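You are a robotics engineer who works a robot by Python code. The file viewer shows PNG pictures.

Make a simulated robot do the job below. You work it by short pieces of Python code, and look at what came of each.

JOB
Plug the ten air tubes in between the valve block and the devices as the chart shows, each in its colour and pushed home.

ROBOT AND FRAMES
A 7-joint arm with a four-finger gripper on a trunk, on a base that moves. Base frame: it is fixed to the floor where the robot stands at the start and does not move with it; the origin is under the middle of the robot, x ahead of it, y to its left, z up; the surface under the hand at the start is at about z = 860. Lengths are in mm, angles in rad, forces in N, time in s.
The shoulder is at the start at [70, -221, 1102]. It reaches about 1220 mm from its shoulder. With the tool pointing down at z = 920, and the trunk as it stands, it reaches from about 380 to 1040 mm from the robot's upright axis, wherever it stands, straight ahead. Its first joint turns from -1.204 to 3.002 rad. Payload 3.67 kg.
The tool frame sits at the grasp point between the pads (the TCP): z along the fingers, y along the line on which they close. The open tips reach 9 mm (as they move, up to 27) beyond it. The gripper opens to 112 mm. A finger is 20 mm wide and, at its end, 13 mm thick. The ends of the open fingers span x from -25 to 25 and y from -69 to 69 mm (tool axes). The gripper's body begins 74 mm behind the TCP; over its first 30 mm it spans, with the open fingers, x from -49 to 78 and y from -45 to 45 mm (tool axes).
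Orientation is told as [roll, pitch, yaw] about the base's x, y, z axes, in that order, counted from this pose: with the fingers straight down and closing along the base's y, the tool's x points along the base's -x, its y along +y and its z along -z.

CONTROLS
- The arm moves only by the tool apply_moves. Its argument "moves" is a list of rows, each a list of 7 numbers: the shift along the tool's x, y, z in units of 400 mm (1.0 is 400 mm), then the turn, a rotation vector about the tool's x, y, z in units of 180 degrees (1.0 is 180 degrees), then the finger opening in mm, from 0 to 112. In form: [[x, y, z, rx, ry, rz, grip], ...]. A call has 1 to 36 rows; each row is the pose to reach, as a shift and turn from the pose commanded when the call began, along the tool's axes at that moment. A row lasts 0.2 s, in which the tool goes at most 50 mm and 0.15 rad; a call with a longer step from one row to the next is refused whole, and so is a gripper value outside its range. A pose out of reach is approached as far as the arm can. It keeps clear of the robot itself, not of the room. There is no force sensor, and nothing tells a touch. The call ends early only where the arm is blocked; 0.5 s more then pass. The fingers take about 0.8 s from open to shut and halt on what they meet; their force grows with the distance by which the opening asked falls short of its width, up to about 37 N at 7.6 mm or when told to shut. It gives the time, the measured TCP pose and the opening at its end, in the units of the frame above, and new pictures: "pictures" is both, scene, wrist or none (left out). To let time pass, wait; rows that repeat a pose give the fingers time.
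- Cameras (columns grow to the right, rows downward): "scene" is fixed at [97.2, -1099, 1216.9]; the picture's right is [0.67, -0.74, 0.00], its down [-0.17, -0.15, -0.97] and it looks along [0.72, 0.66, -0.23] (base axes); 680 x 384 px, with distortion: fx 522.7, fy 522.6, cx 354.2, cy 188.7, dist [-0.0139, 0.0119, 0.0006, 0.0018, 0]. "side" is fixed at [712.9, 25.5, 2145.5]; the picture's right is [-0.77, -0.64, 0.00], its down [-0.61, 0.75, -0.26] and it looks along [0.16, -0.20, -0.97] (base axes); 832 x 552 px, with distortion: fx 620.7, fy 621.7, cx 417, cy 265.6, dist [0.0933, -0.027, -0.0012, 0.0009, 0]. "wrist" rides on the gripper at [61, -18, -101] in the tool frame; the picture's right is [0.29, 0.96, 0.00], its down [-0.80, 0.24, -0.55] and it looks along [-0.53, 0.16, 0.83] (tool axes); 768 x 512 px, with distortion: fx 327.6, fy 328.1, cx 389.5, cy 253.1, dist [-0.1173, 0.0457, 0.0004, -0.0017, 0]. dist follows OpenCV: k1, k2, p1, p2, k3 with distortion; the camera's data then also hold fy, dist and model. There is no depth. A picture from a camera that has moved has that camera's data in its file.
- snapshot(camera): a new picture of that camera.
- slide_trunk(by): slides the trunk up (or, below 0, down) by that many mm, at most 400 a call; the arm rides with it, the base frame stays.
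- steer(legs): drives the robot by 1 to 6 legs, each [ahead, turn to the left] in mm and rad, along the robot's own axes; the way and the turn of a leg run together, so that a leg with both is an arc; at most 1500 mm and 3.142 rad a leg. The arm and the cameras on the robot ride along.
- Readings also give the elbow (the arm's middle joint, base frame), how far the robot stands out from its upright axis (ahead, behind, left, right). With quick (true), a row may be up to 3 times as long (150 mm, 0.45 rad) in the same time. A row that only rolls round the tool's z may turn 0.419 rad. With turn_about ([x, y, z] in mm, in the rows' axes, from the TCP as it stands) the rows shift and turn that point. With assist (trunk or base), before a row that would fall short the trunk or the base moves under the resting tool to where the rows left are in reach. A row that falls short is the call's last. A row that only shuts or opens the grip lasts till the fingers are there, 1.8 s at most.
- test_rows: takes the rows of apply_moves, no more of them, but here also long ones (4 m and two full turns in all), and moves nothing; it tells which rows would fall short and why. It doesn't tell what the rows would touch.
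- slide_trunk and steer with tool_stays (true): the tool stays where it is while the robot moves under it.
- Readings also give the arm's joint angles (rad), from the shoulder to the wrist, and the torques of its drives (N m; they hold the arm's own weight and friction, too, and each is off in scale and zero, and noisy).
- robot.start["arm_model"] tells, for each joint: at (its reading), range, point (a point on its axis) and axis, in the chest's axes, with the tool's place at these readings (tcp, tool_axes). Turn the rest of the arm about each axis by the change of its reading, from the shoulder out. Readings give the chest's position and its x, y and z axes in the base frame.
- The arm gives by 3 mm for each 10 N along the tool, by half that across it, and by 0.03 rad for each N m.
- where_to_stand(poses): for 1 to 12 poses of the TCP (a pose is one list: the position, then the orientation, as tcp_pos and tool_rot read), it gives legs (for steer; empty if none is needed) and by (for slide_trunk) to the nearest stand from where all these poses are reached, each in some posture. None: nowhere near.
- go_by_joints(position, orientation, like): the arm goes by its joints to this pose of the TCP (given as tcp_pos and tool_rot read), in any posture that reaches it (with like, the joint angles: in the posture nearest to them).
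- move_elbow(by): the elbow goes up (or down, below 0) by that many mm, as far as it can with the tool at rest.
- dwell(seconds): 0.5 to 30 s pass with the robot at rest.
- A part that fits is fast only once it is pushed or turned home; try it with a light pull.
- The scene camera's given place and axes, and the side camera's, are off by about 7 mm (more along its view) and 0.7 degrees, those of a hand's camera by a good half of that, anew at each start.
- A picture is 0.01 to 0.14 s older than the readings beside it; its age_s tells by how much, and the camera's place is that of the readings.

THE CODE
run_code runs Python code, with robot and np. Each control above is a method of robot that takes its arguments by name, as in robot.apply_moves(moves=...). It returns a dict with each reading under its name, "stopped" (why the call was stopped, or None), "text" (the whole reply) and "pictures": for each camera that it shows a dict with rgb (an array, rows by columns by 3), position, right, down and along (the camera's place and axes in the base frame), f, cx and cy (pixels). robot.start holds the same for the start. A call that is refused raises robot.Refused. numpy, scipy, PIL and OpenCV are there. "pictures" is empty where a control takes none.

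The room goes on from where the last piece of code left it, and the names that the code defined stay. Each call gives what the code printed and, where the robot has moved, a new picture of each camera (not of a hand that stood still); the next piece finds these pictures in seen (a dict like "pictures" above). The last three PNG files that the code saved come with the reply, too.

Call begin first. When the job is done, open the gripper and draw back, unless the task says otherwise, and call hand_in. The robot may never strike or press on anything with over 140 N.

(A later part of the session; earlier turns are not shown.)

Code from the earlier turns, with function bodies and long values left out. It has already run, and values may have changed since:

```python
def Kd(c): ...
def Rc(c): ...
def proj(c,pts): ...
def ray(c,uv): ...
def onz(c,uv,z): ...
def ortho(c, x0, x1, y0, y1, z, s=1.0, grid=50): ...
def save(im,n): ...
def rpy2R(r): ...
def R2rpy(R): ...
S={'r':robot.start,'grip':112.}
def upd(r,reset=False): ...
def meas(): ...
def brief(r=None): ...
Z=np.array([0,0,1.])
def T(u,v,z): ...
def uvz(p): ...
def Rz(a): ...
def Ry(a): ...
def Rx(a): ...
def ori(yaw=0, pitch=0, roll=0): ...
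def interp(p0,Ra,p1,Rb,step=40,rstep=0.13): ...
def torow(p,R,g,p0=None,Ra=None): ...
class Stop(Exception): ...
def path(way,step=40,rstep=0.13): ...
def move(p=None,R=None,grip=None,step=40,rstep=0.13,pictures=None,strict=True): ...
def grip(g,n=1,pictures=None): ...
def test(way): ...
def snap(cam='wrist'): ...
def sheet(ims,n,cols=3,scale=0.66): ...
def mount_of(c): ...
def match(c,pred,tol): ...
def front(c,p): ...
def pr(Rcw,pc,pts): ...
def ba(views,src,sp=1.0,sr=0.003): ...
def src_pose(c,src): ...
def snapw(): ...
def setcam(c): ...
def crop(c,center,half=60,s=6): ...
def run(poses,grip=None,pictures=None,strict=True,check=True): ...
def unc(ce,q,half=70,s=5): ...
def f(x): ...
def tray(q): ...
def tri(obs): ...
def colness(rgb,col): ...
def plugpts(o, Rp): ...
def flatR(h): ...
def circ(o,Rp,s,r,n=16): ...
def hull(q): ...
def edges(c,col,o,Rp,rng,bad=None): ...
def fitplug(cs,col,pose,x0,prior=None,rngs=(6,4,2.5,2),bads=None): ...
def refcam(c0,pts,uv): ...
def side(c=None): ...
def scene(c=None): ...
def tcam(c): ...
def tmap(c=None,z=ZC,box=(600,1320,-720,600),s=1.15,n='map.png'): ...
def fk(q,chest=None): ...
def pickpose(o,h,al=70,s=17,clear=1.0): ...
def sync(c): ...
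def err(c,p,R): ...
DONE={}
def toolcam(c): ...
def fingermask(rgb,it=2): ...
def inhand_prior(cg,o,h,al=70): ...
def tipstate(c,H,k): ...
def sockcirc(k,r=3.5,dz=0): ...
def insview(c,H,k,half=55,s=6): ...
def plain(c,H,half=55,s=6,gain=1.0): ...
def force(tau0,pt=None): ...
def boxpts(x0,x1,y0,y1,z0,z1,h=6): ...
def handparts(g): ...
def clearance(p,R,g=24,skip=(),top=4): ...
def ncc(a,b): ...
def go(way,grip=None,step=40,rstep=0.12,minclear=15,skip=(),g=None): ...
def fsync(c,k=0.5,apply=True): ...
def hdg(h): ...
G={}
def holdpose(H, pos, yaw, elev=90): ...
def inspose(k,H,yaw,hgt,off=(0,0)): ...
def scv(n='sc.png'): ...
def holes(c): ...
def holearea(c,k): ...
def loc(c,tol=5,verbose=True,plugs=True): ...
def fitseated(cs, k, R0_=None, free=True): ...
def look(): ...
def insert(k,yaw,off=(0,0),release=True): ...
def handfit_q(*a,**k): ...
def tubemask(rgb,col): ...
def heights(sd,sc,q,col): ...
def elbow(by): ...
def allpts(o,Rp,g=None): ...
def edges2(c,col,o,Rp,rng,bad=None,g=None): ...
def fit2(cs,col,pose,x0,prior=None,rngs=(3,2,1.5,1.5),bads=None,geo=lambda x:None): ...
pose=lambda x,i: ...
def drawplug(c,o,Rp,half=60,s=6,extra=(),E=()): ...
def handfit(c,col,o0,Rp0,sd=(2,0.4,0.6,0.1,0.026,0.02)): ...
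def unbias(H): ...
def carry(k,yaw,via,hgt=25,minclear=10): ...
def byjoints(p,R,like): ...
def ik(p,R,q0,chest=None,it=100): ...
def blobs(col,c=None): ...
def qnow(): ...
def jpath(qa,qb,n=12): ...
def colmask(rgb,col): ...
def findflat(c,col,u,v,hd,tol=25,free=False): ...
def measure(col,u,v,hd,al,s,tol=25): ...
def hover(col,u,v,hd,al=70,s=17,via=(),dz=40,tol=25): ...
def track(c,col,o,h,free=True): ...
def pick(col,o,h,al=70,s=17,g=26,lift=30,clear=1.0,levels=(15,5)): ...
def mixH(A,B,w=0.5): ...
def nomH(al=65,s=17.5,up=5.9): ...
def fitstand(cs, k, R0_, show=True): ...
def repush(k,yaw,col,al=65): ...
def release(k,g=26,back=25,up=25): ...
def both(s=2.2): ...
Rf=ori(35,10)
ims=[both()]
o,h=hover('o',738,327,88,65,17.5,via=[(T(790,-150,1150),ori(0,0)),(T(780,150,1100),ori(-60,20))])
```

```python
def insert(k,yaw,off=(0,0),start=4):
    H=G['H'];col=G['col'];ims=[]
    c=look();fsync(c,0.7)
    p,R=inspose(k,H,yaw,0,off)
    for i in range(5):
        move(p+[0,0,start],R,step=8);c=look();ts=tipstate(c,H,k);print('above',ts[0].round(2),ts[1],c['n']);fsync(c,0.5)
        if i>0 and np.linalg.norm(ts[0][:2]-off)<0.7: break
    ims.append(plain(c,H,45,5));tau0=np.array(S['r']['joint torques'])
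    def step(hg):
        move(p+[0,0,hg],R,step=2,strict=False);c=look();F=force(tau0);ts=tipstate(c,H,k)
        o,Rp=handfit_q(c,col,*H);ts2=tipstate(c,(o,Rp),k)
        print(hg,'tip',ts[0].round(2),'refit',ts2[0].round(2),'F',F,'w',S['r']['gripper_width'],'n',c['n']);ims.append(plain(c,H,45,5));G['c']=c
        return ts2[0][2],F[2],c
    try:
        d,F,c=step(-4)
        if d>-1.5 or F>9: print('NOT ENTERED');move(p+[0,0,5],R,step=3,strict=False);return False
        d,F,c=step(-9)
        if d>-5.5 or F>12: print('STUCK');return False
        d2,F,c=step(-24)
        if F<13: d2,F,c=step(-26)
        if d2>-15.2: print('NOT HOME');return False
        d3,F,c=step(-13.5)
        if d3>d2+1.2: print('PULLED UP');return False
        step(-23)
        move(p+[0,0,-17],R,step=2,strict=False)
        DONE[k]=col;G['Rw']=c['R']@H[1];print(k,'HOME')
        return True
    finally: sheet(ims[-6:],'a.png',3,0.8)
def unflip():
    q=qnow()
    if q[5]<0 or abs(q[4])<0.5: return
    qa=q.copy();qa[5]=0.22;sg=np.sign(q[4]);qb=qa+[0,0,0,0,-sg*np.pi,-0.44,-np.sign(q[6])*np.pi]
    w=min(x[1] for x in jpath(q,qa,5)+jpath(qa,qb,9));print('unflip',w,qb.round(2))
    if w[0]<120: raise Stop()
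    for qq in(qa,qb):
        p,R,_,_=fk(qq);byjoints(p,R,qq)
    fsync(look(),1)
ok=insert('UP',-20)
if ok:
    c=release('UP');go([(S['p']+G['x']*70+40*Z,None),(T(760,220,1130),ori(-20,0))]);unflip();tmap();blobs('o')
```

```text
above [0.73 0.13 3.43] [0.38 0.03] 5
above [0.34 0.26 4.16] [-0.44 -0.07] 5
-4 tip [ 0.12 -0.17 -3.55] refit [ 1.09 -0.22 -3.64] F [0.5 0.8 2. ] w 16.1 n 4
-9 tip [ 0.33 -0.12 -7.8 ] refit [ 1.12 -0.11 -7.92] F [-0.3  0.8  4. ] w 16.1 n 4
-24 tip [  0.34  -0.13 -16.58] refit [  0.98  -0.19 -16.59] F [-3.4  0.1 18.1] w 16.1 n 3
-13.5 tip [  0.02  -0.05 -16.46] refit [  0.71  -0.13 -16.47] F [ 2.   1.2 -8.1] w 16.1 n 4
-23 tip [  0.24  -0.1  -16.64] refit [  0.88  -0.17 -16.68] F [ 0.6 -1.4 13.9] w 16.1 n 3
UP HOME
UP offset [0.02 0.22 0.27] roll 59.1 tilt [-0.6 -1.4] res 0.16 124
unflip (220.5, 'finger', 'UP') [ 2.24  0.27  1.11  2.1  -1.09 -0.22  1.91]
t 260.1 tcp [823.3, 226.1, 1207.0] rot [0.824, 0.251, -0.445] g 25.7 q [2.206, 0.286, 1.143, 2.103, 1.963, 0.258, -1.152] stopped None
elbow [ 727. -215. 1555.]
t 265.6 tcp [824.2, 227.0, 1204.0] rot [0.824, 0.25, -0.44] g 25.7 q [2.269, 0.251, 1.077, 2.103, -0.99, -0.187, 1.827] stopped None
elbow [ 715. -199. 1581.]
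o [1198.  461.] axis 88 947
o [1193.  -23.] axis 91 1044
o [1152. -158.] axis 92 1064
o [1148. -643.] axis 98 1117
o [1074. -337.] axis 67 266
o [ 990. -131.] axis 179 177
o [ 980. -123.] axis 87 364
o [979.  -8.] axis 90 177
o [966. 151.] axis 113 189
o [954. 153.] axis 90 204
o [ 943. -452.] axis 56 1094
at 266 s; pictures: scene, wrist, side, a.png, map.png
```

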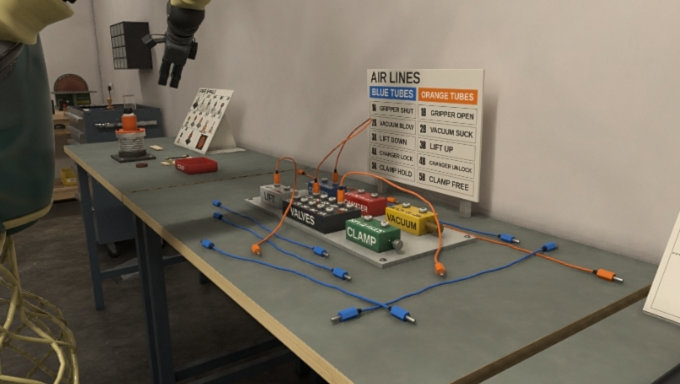

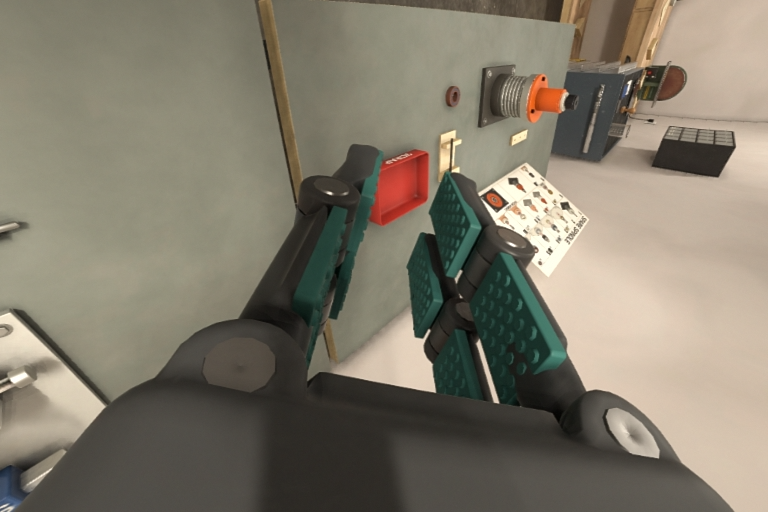

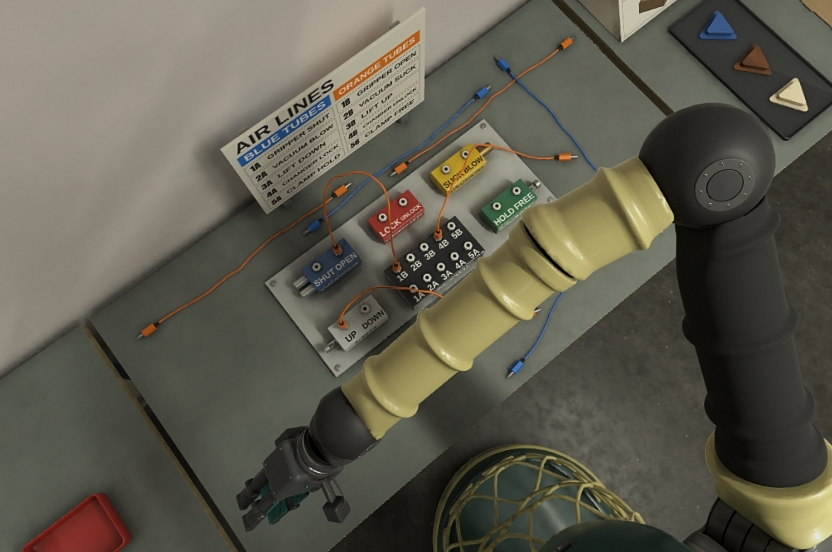

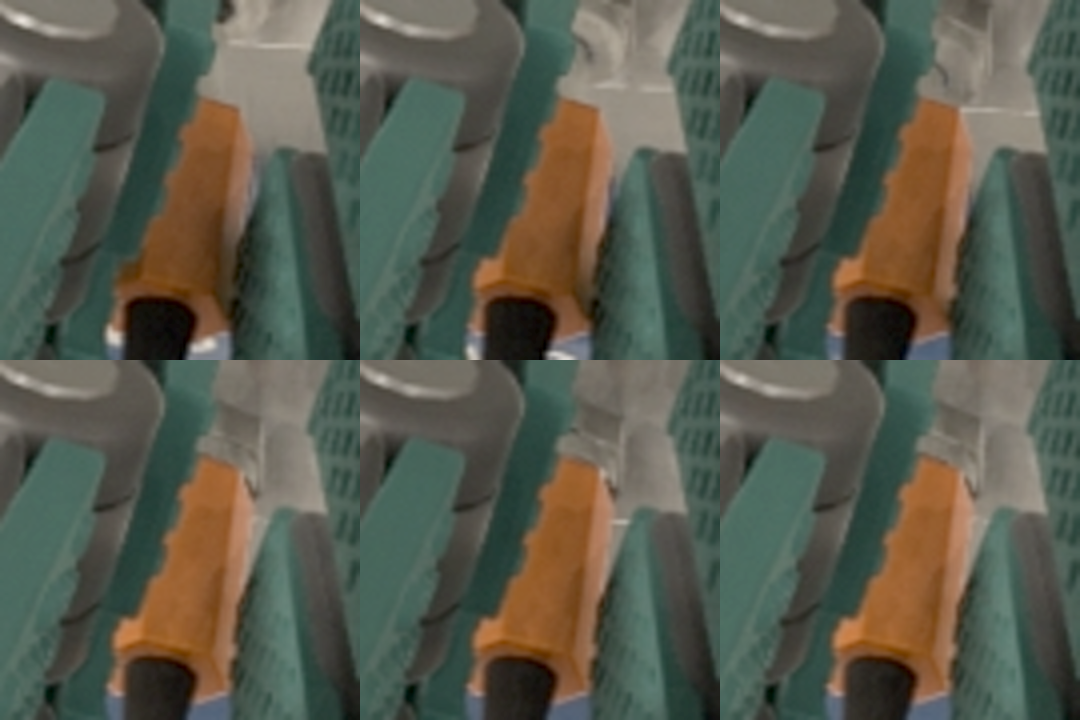

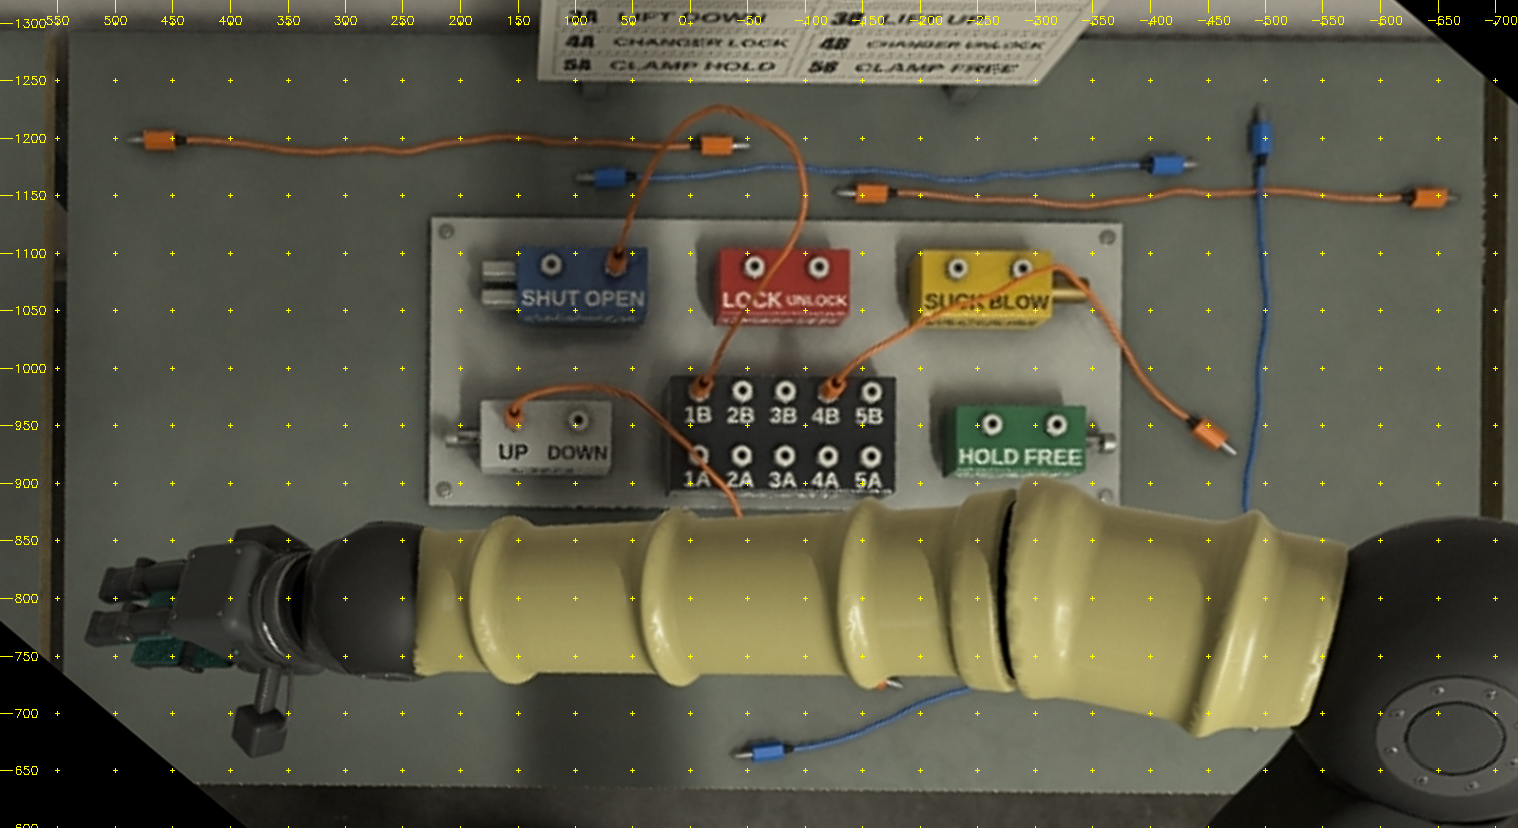

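```python
o,h=hover('o',734,-157,-112,65,17.5,via=[(T(760,150,1130),ori(0,0)),(T(750,-80,1100),ori(50,35))])
```

```text
t 271.1 tcp [693.2, -290.3, 934.1] rot [0.009, 1.137, 0.994] g 43.7 q [1.977, 0.255, 0.508, 2.072, -1.223, -1.655, 0.225] stopped None
elbow [ 789. -214. 1433.]
plug front [ 728.4 -168.3  867.2] heading -105.0 res 0.14 131
  free fit: shift [-0.3 -0.2 -1.2] yaw,pitch,roll [-0.7  4.3 -0.7] res 0.14
clear [(19.3, 'knuckle', 'table'), (25.9, 'body', 'table'), (59.6, 'flange', 'table')]
at 271 s; pictures: scene, wrist, side, a.png
```

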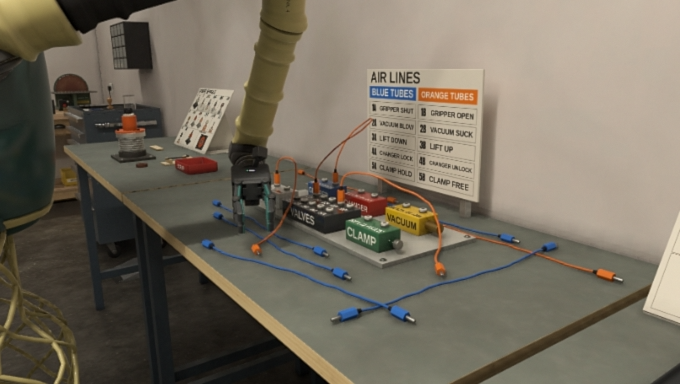

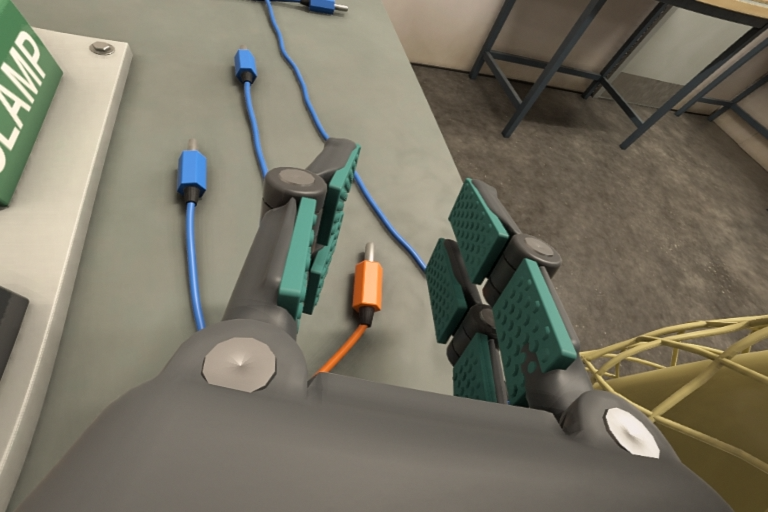

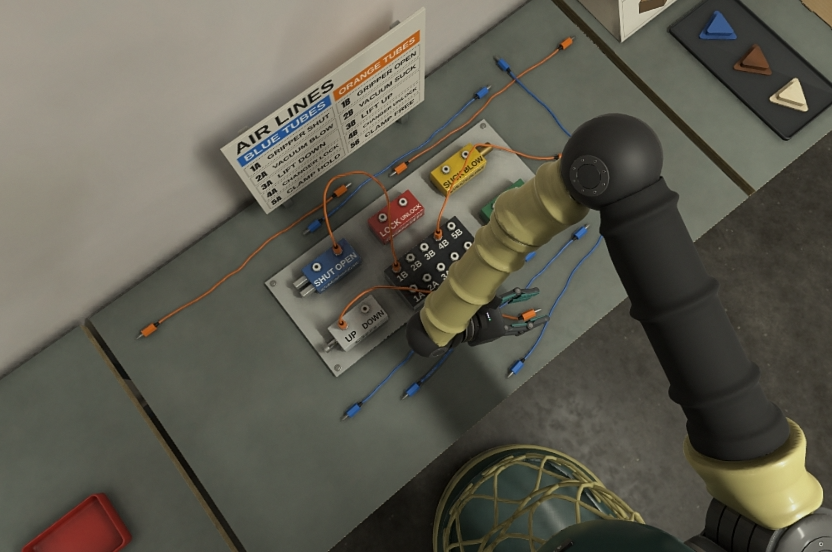

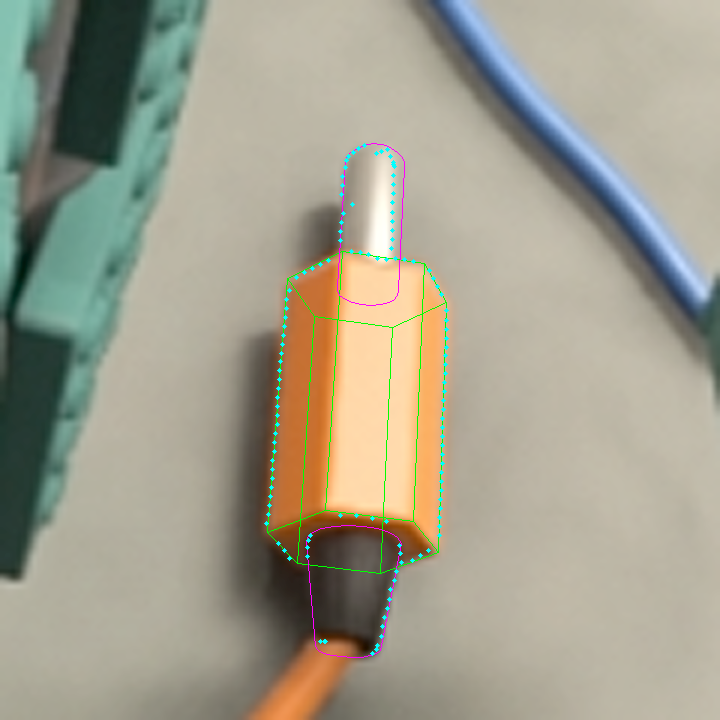

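```python
pick('o',o,h,65,17.5)
G['H']=mixH(G['H'],G['H0'],0.5)
for y in(0,10,15): print(y,clearance(*inspose('3B',G['H'],y,-16),26,skip=['3B']))
```

```text
plug front [ 727.9 -168.7  867.2] heading -105.0 res 0.14 n 132 | free dz -0.2 ypr [ 0.   0.1 -1.2] res 0.15
 err (array([0.11, 0.69, 1.47]), array([ 0.0001, -0.0059, -0.0048]))
plug front [ 727.7 -168.6  867.2] heading -105.0 res 0.11 n 123 | free dz -0.4 ypr [ 0.  -0.2  0.2] res 0.10
 err (array([-0.85, -0.26, -0.03]), array([-0.0007, -0.0042,  0.0033]))
 err (array([-0.28,  1.24, -0.81]), array([ 0.0062,  0.0023, -0.0055])) F [-0.2 -0.6 -0.1]
plug front [ 727.5 -168.5  867.2] heading -105.1 res 0.13 n 127 | free dz -0.3 ypr [ 0.  -0.1 -0.2] res 0.13
width 16.3
width 16.3
hand: shift [ 0.17 -0.14 -0.07] turn deg [-2.7 -0.5 -0.6] res 0.22 91 tip [-4.36  0.53 53.74]
0 [(1.8, 'finger', '4B'), (4.7, 'finger', 'valve'), (5.6, 'finger', '2A'), (5.8, 'finger', '4A')]
10 [(0.0, 'finger', '4B'), (3.4, 'finger', '3A'), (4.7, 'finger', 'valve'), (9.1, 'finger', '4A')]
15 [(-0.9, 'finger', '4B'), (1.9, 'finger', '3A'), (4.7, 'finger', 'valve'), (10.5, 'finger', '4A')]
at 275 s; pictures: scene, wrist, side, a.png
```

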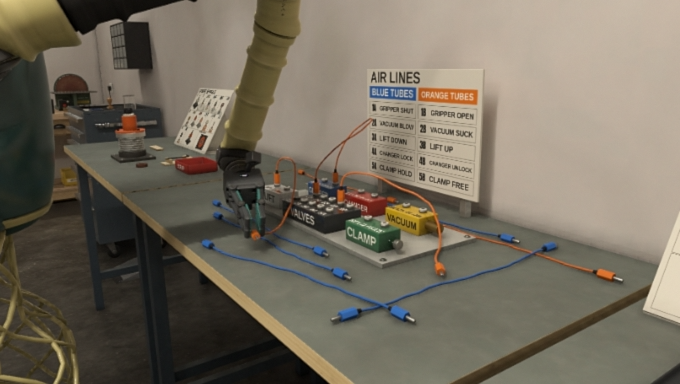

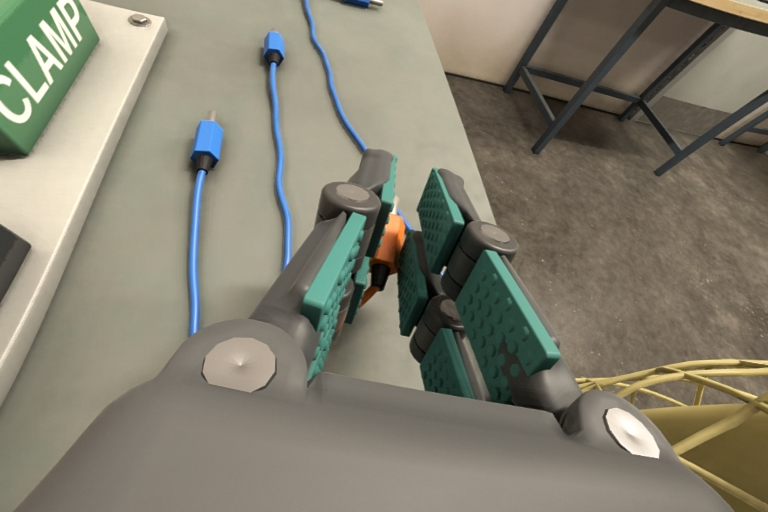

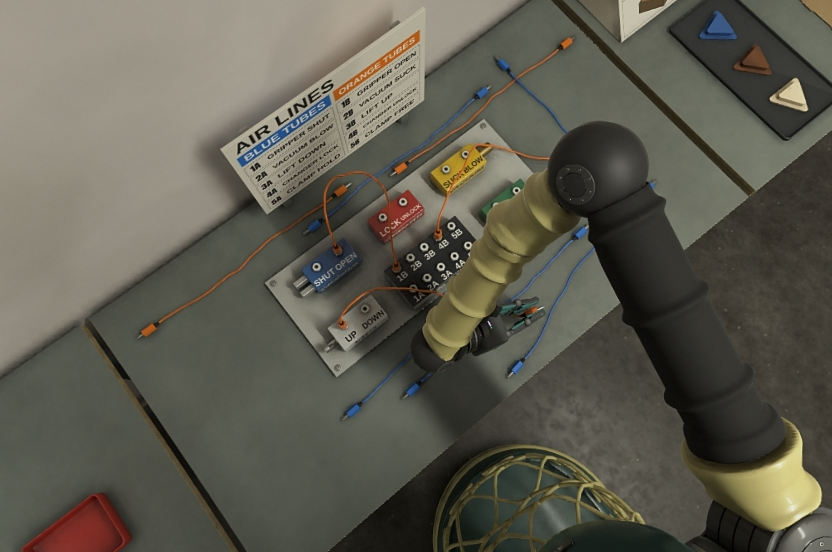

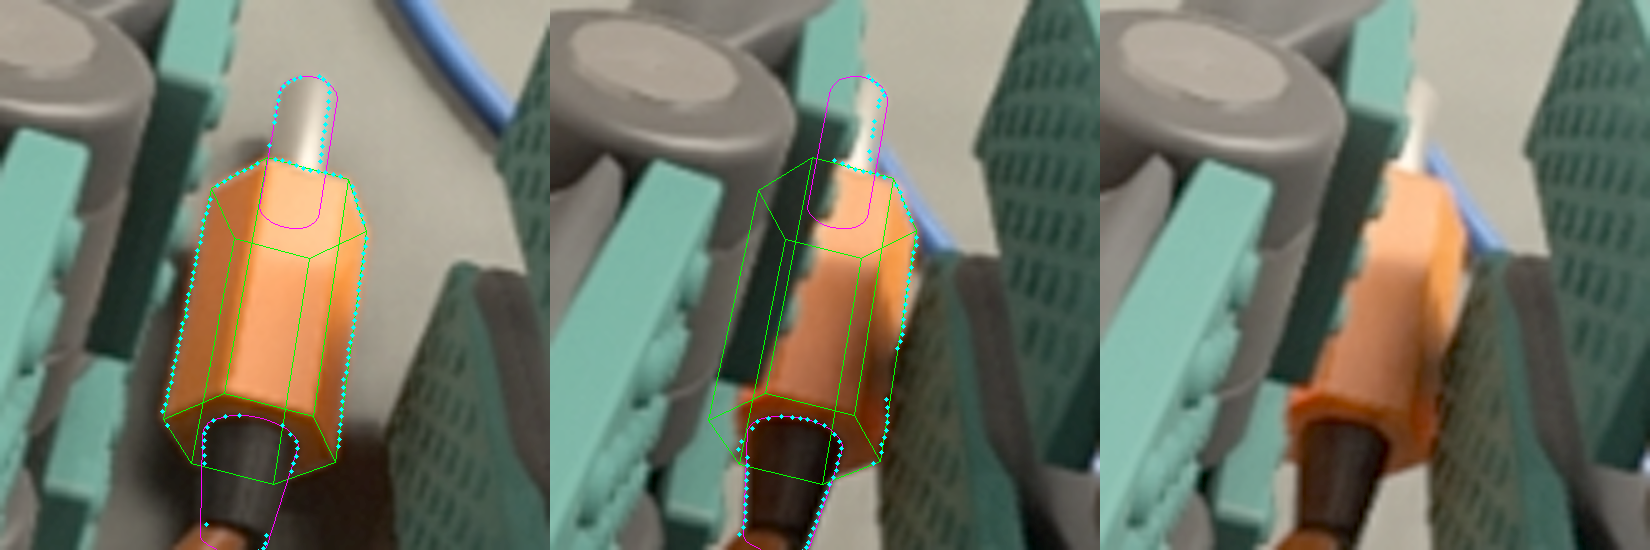

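```python
c=carry('3B',0,[(780,-140,975,70,50),(860,-100,995,35,90),(930,-75,990,0,90)]);save(both(),'sc.png')
```

```text
final clear [(4.7, 'finger', 'valve'), (5.3, 'finger', '3A'), (6.8, 'finger', '4B')]
t 281.4 tcp [907.6, -263.8, 990.5] rot [-0.007, -0.445, -0.2] g 16.3 q [2.065, 0.791, 0.806, 2.145, -1.993, -0.963, 1.48] stopped None
elbow [ 662. -452. 1422.]
(array([ 2.99046866, -0.52940834, 24.55253329]), array([ 0.03, -0.02])) 9
hand: shift [ 0.28 -0.2  -0.3 ] turn deg [ 0.2 -1.4 -0.4] res 0.2 68 tip [-4.02  0.45 53.7 ]
was [-4.42  0.24 53.55]
at 281 s; pictures: scene, wrist, side, b.png, sc.png
```

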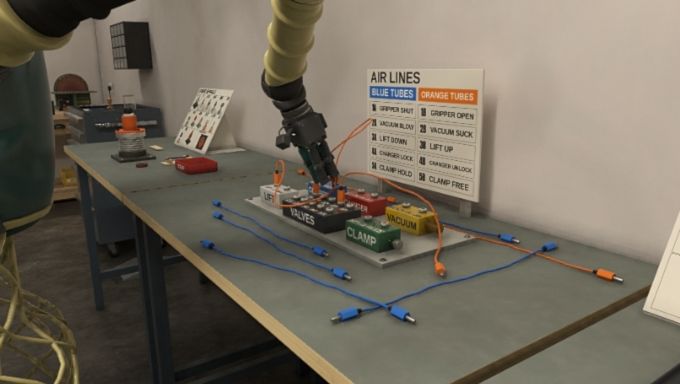

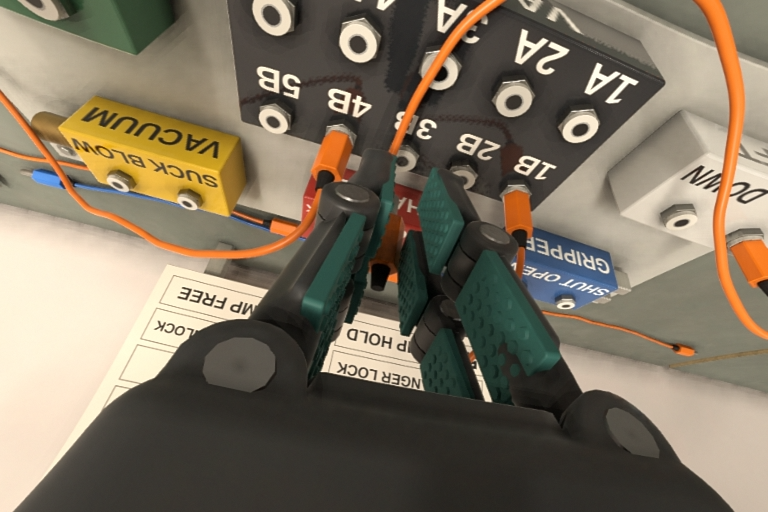

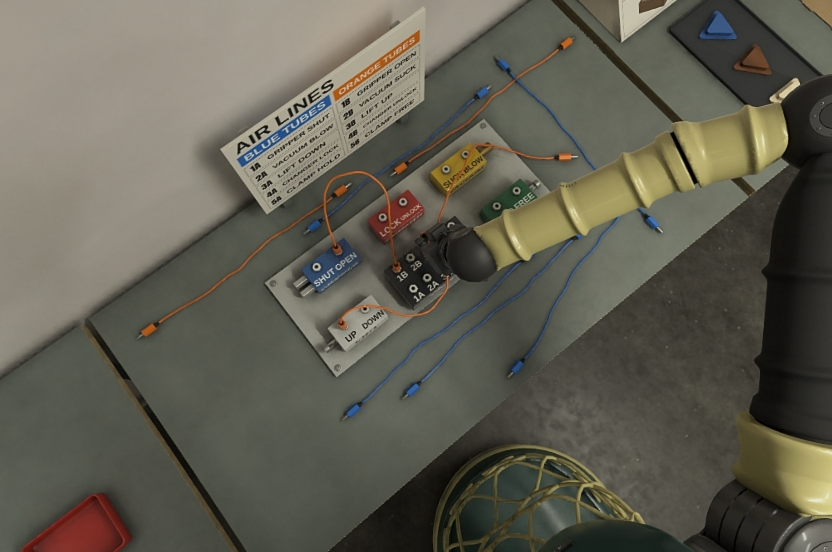

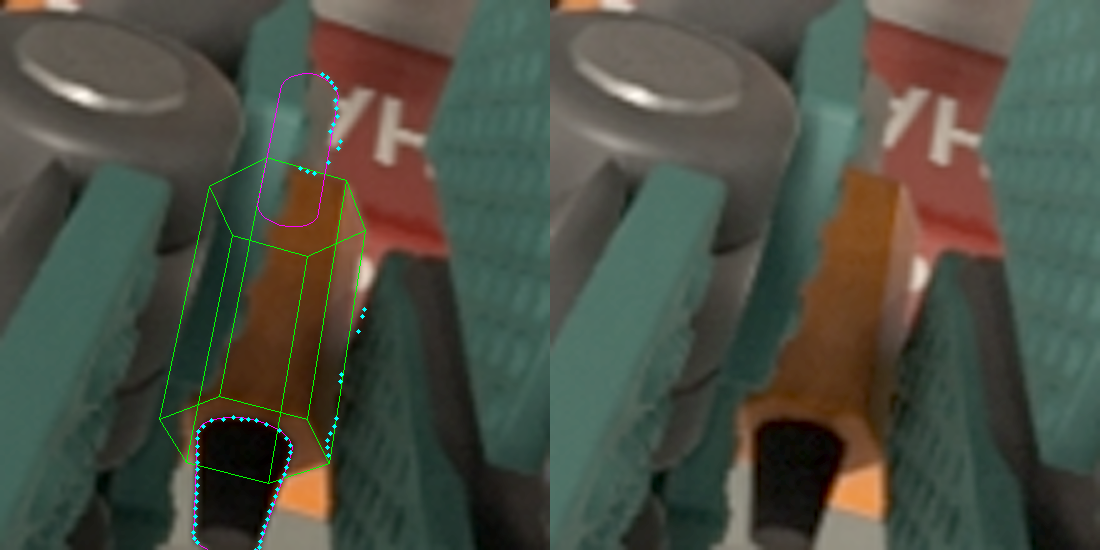

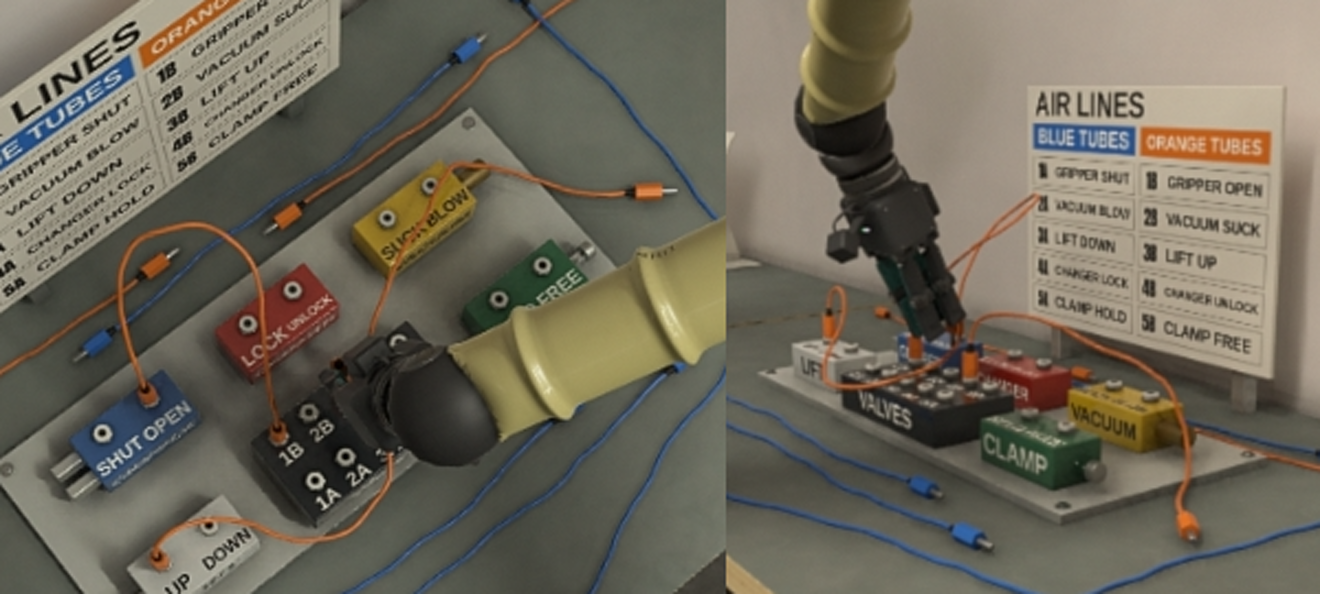

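```python
sc=scene();a=crop(sc,proj(sc,S['p']-[0,0,25])[0],40,9)[0]
go([holdpose(G['H'],T(930,-75,1050),0,90)],step=15)
sc=scene();b=crop(sc,proj(sc,S['p']-[0,0,25])[0],40,9)[0];sheet([a,b],'a.png',2,1)
c=look();save(crop(c,(385,250),110,5)[0],'b.png')
```

```text
at 283 s; pictures: scene, wrist, side, a.png, b.png
```

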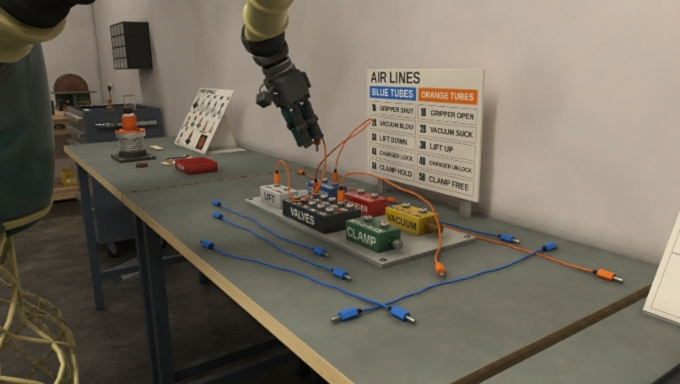

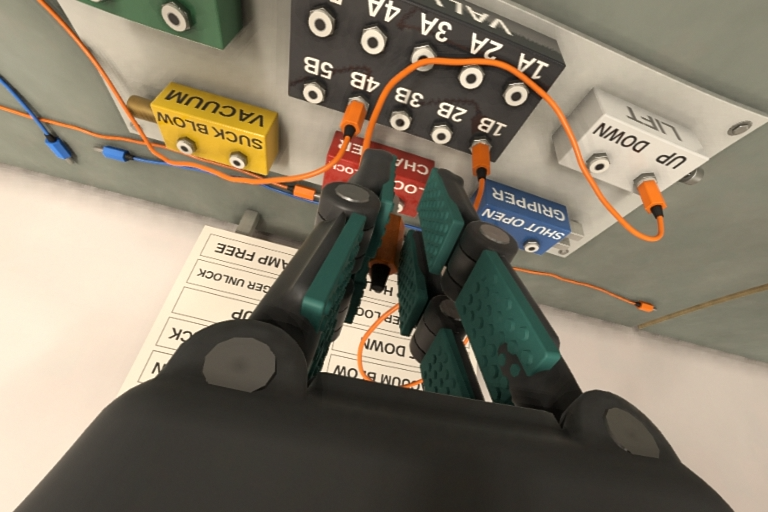

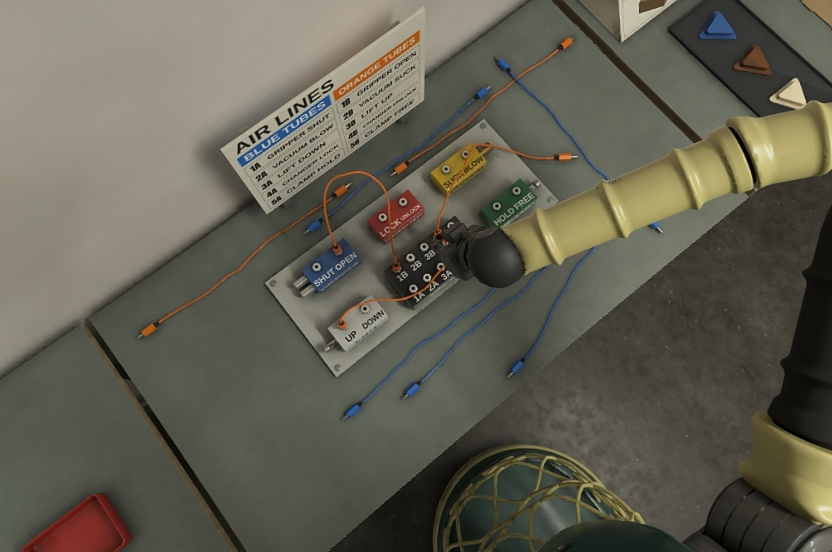

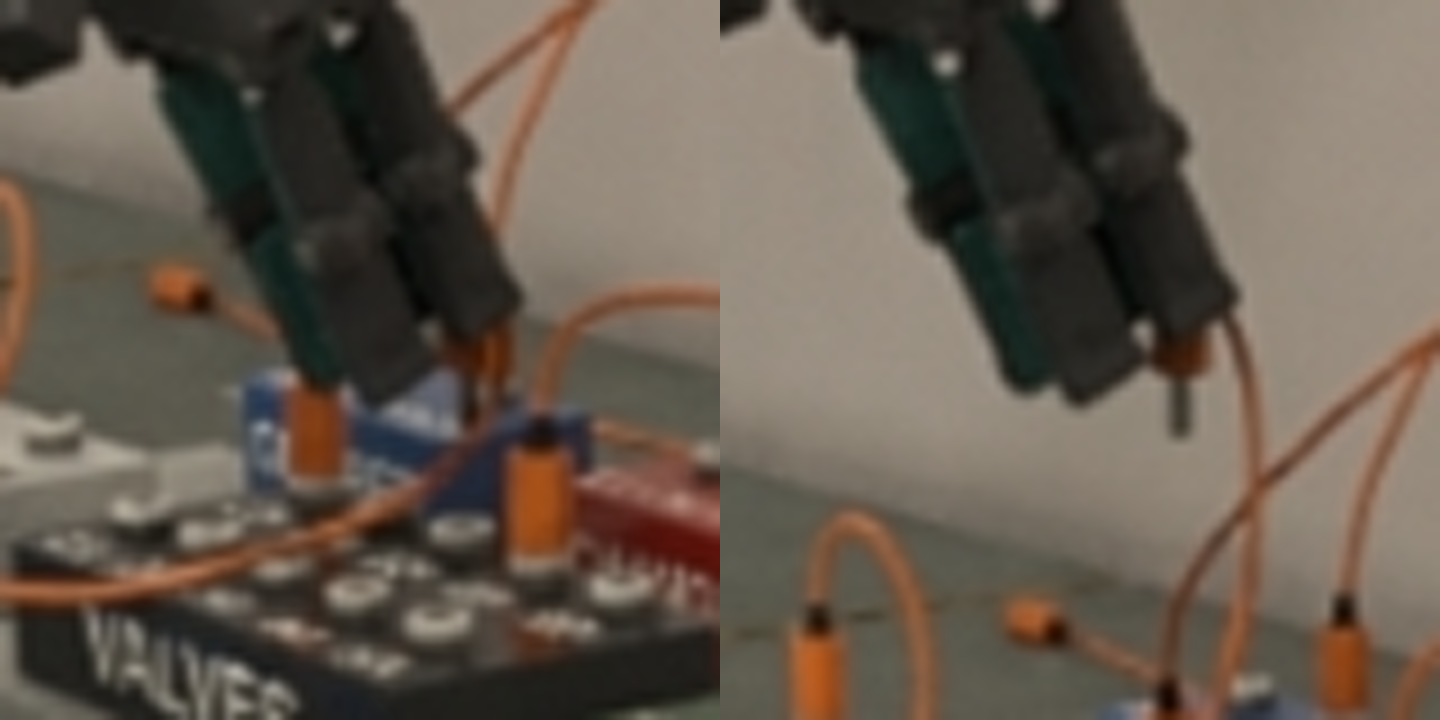

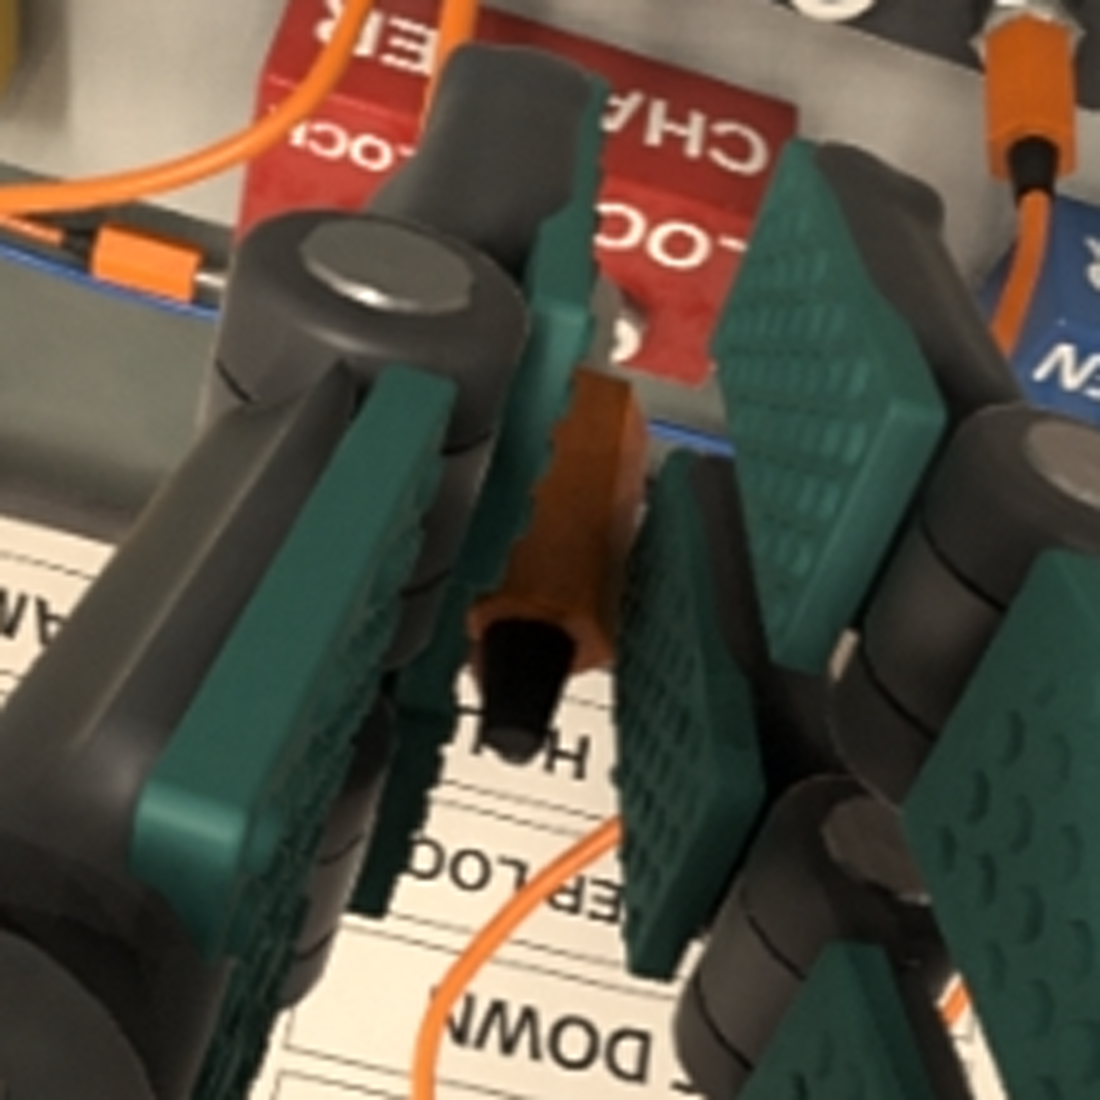

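```python
H=G['H'];ims=[]
def zoomhand(half=45,s=6):
    sc=scene();c=look();a=crop(sc,proj(sc,S['p']+S['R']@H[0])[0],half,s)[0];b=plain(c,(H[0]-10*H[1][:,0],H[1]),half*2,s//2)
    return np.hstack([a,b])
for w in[(850,-130,1030,40,70),(790,-190,1000,65,30),(780,-200,980,65,5)]:
    go([holdpose(H,T(*w[:3]),*w[3:])],step=20,rstep=0.1);ims.append(zoomhand())
sheet(ims,'a.png',1,1)
```

```text
at 289 s; pictures: scene, wrist, side, a.png
```

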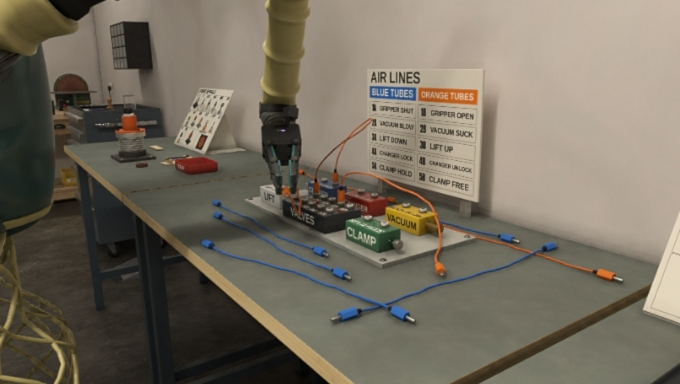

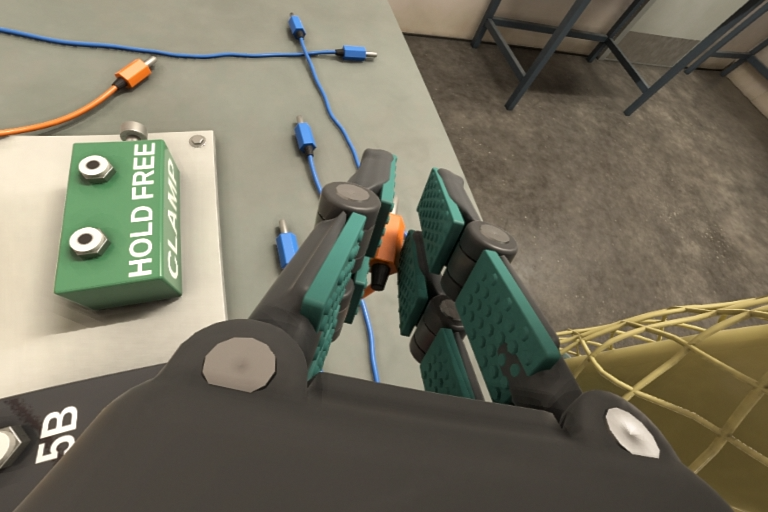

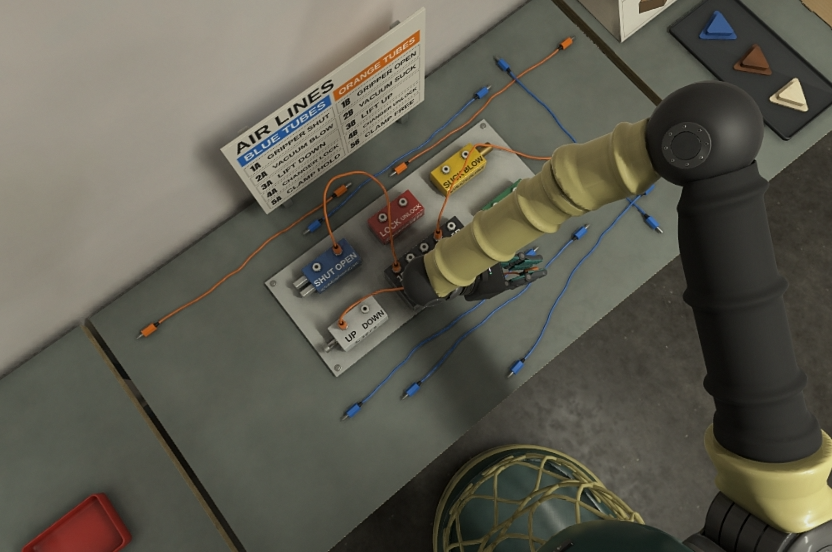

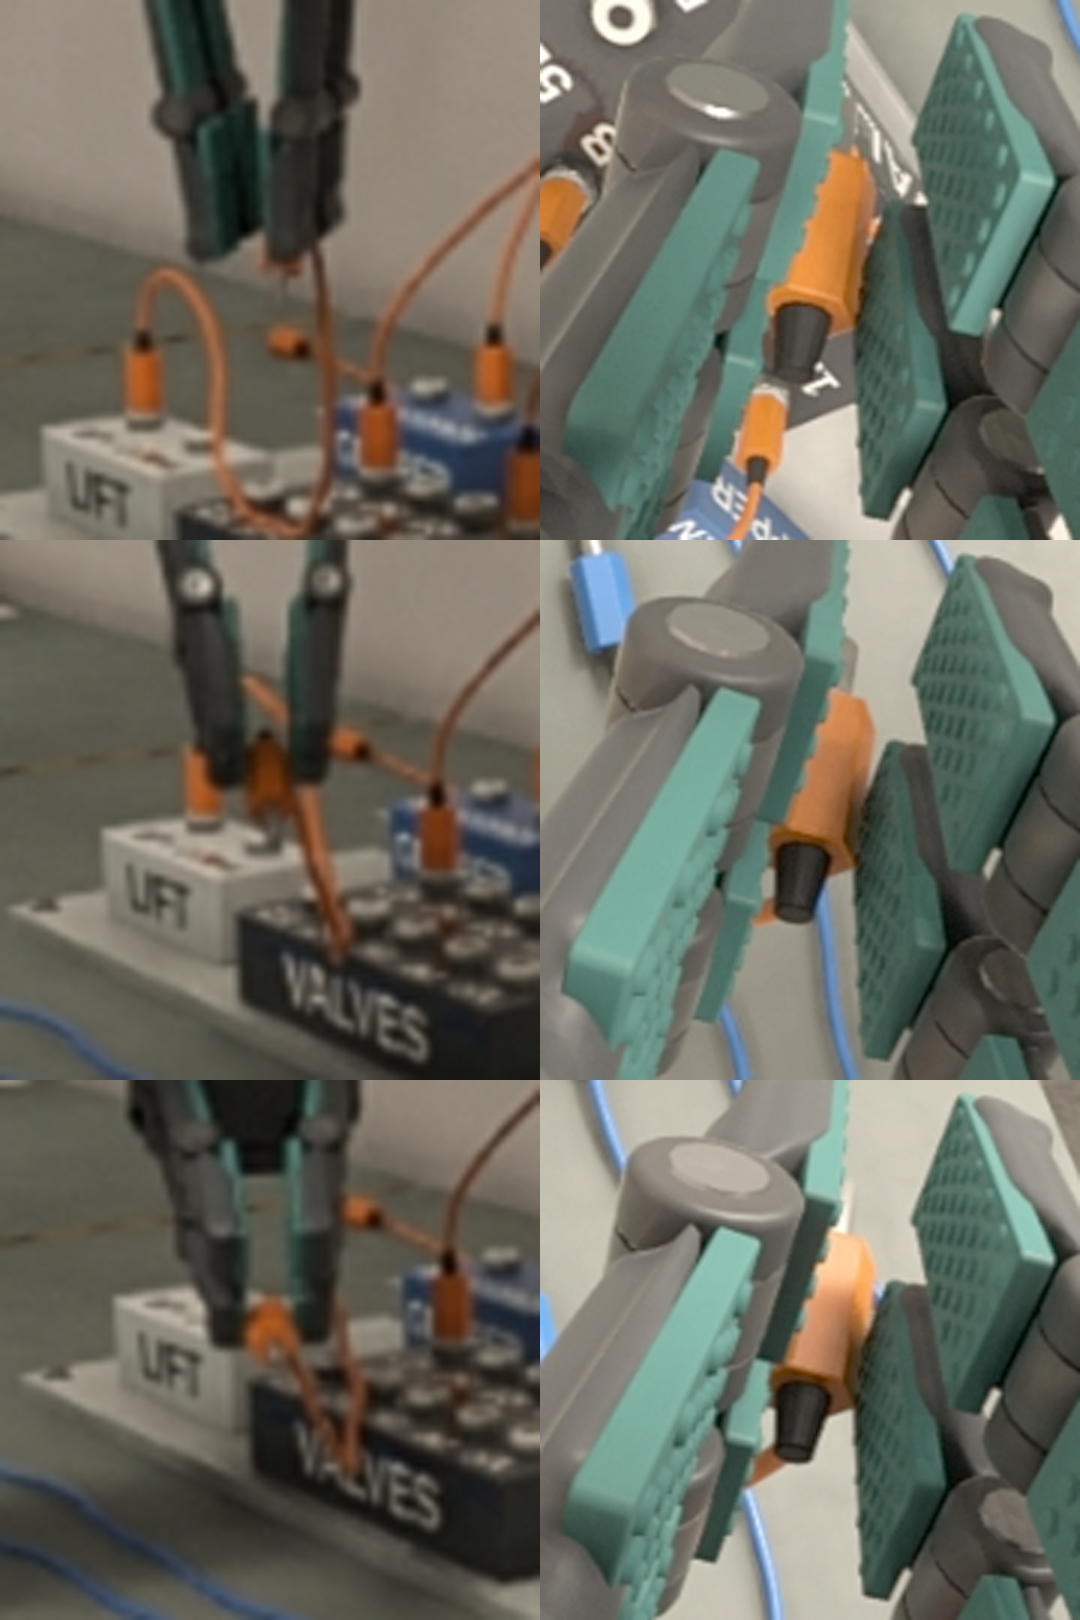

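```python
ims=[]
for ws in[[(850,-220,1030,70,45),(925,-215,1030,70,85)],[(940,-130,1010,50,90)],[(955,-80,990,15,90)]]:
    go([holdpose(H,T(*w[:3]),*w[3:]) for w in ws],step=20,rstep=0.1);ims.append(both())
sheet(ims,'a.png',1,0.9)
```

```text
at 296 s; pictures: scene, wrist, side, a.png
```

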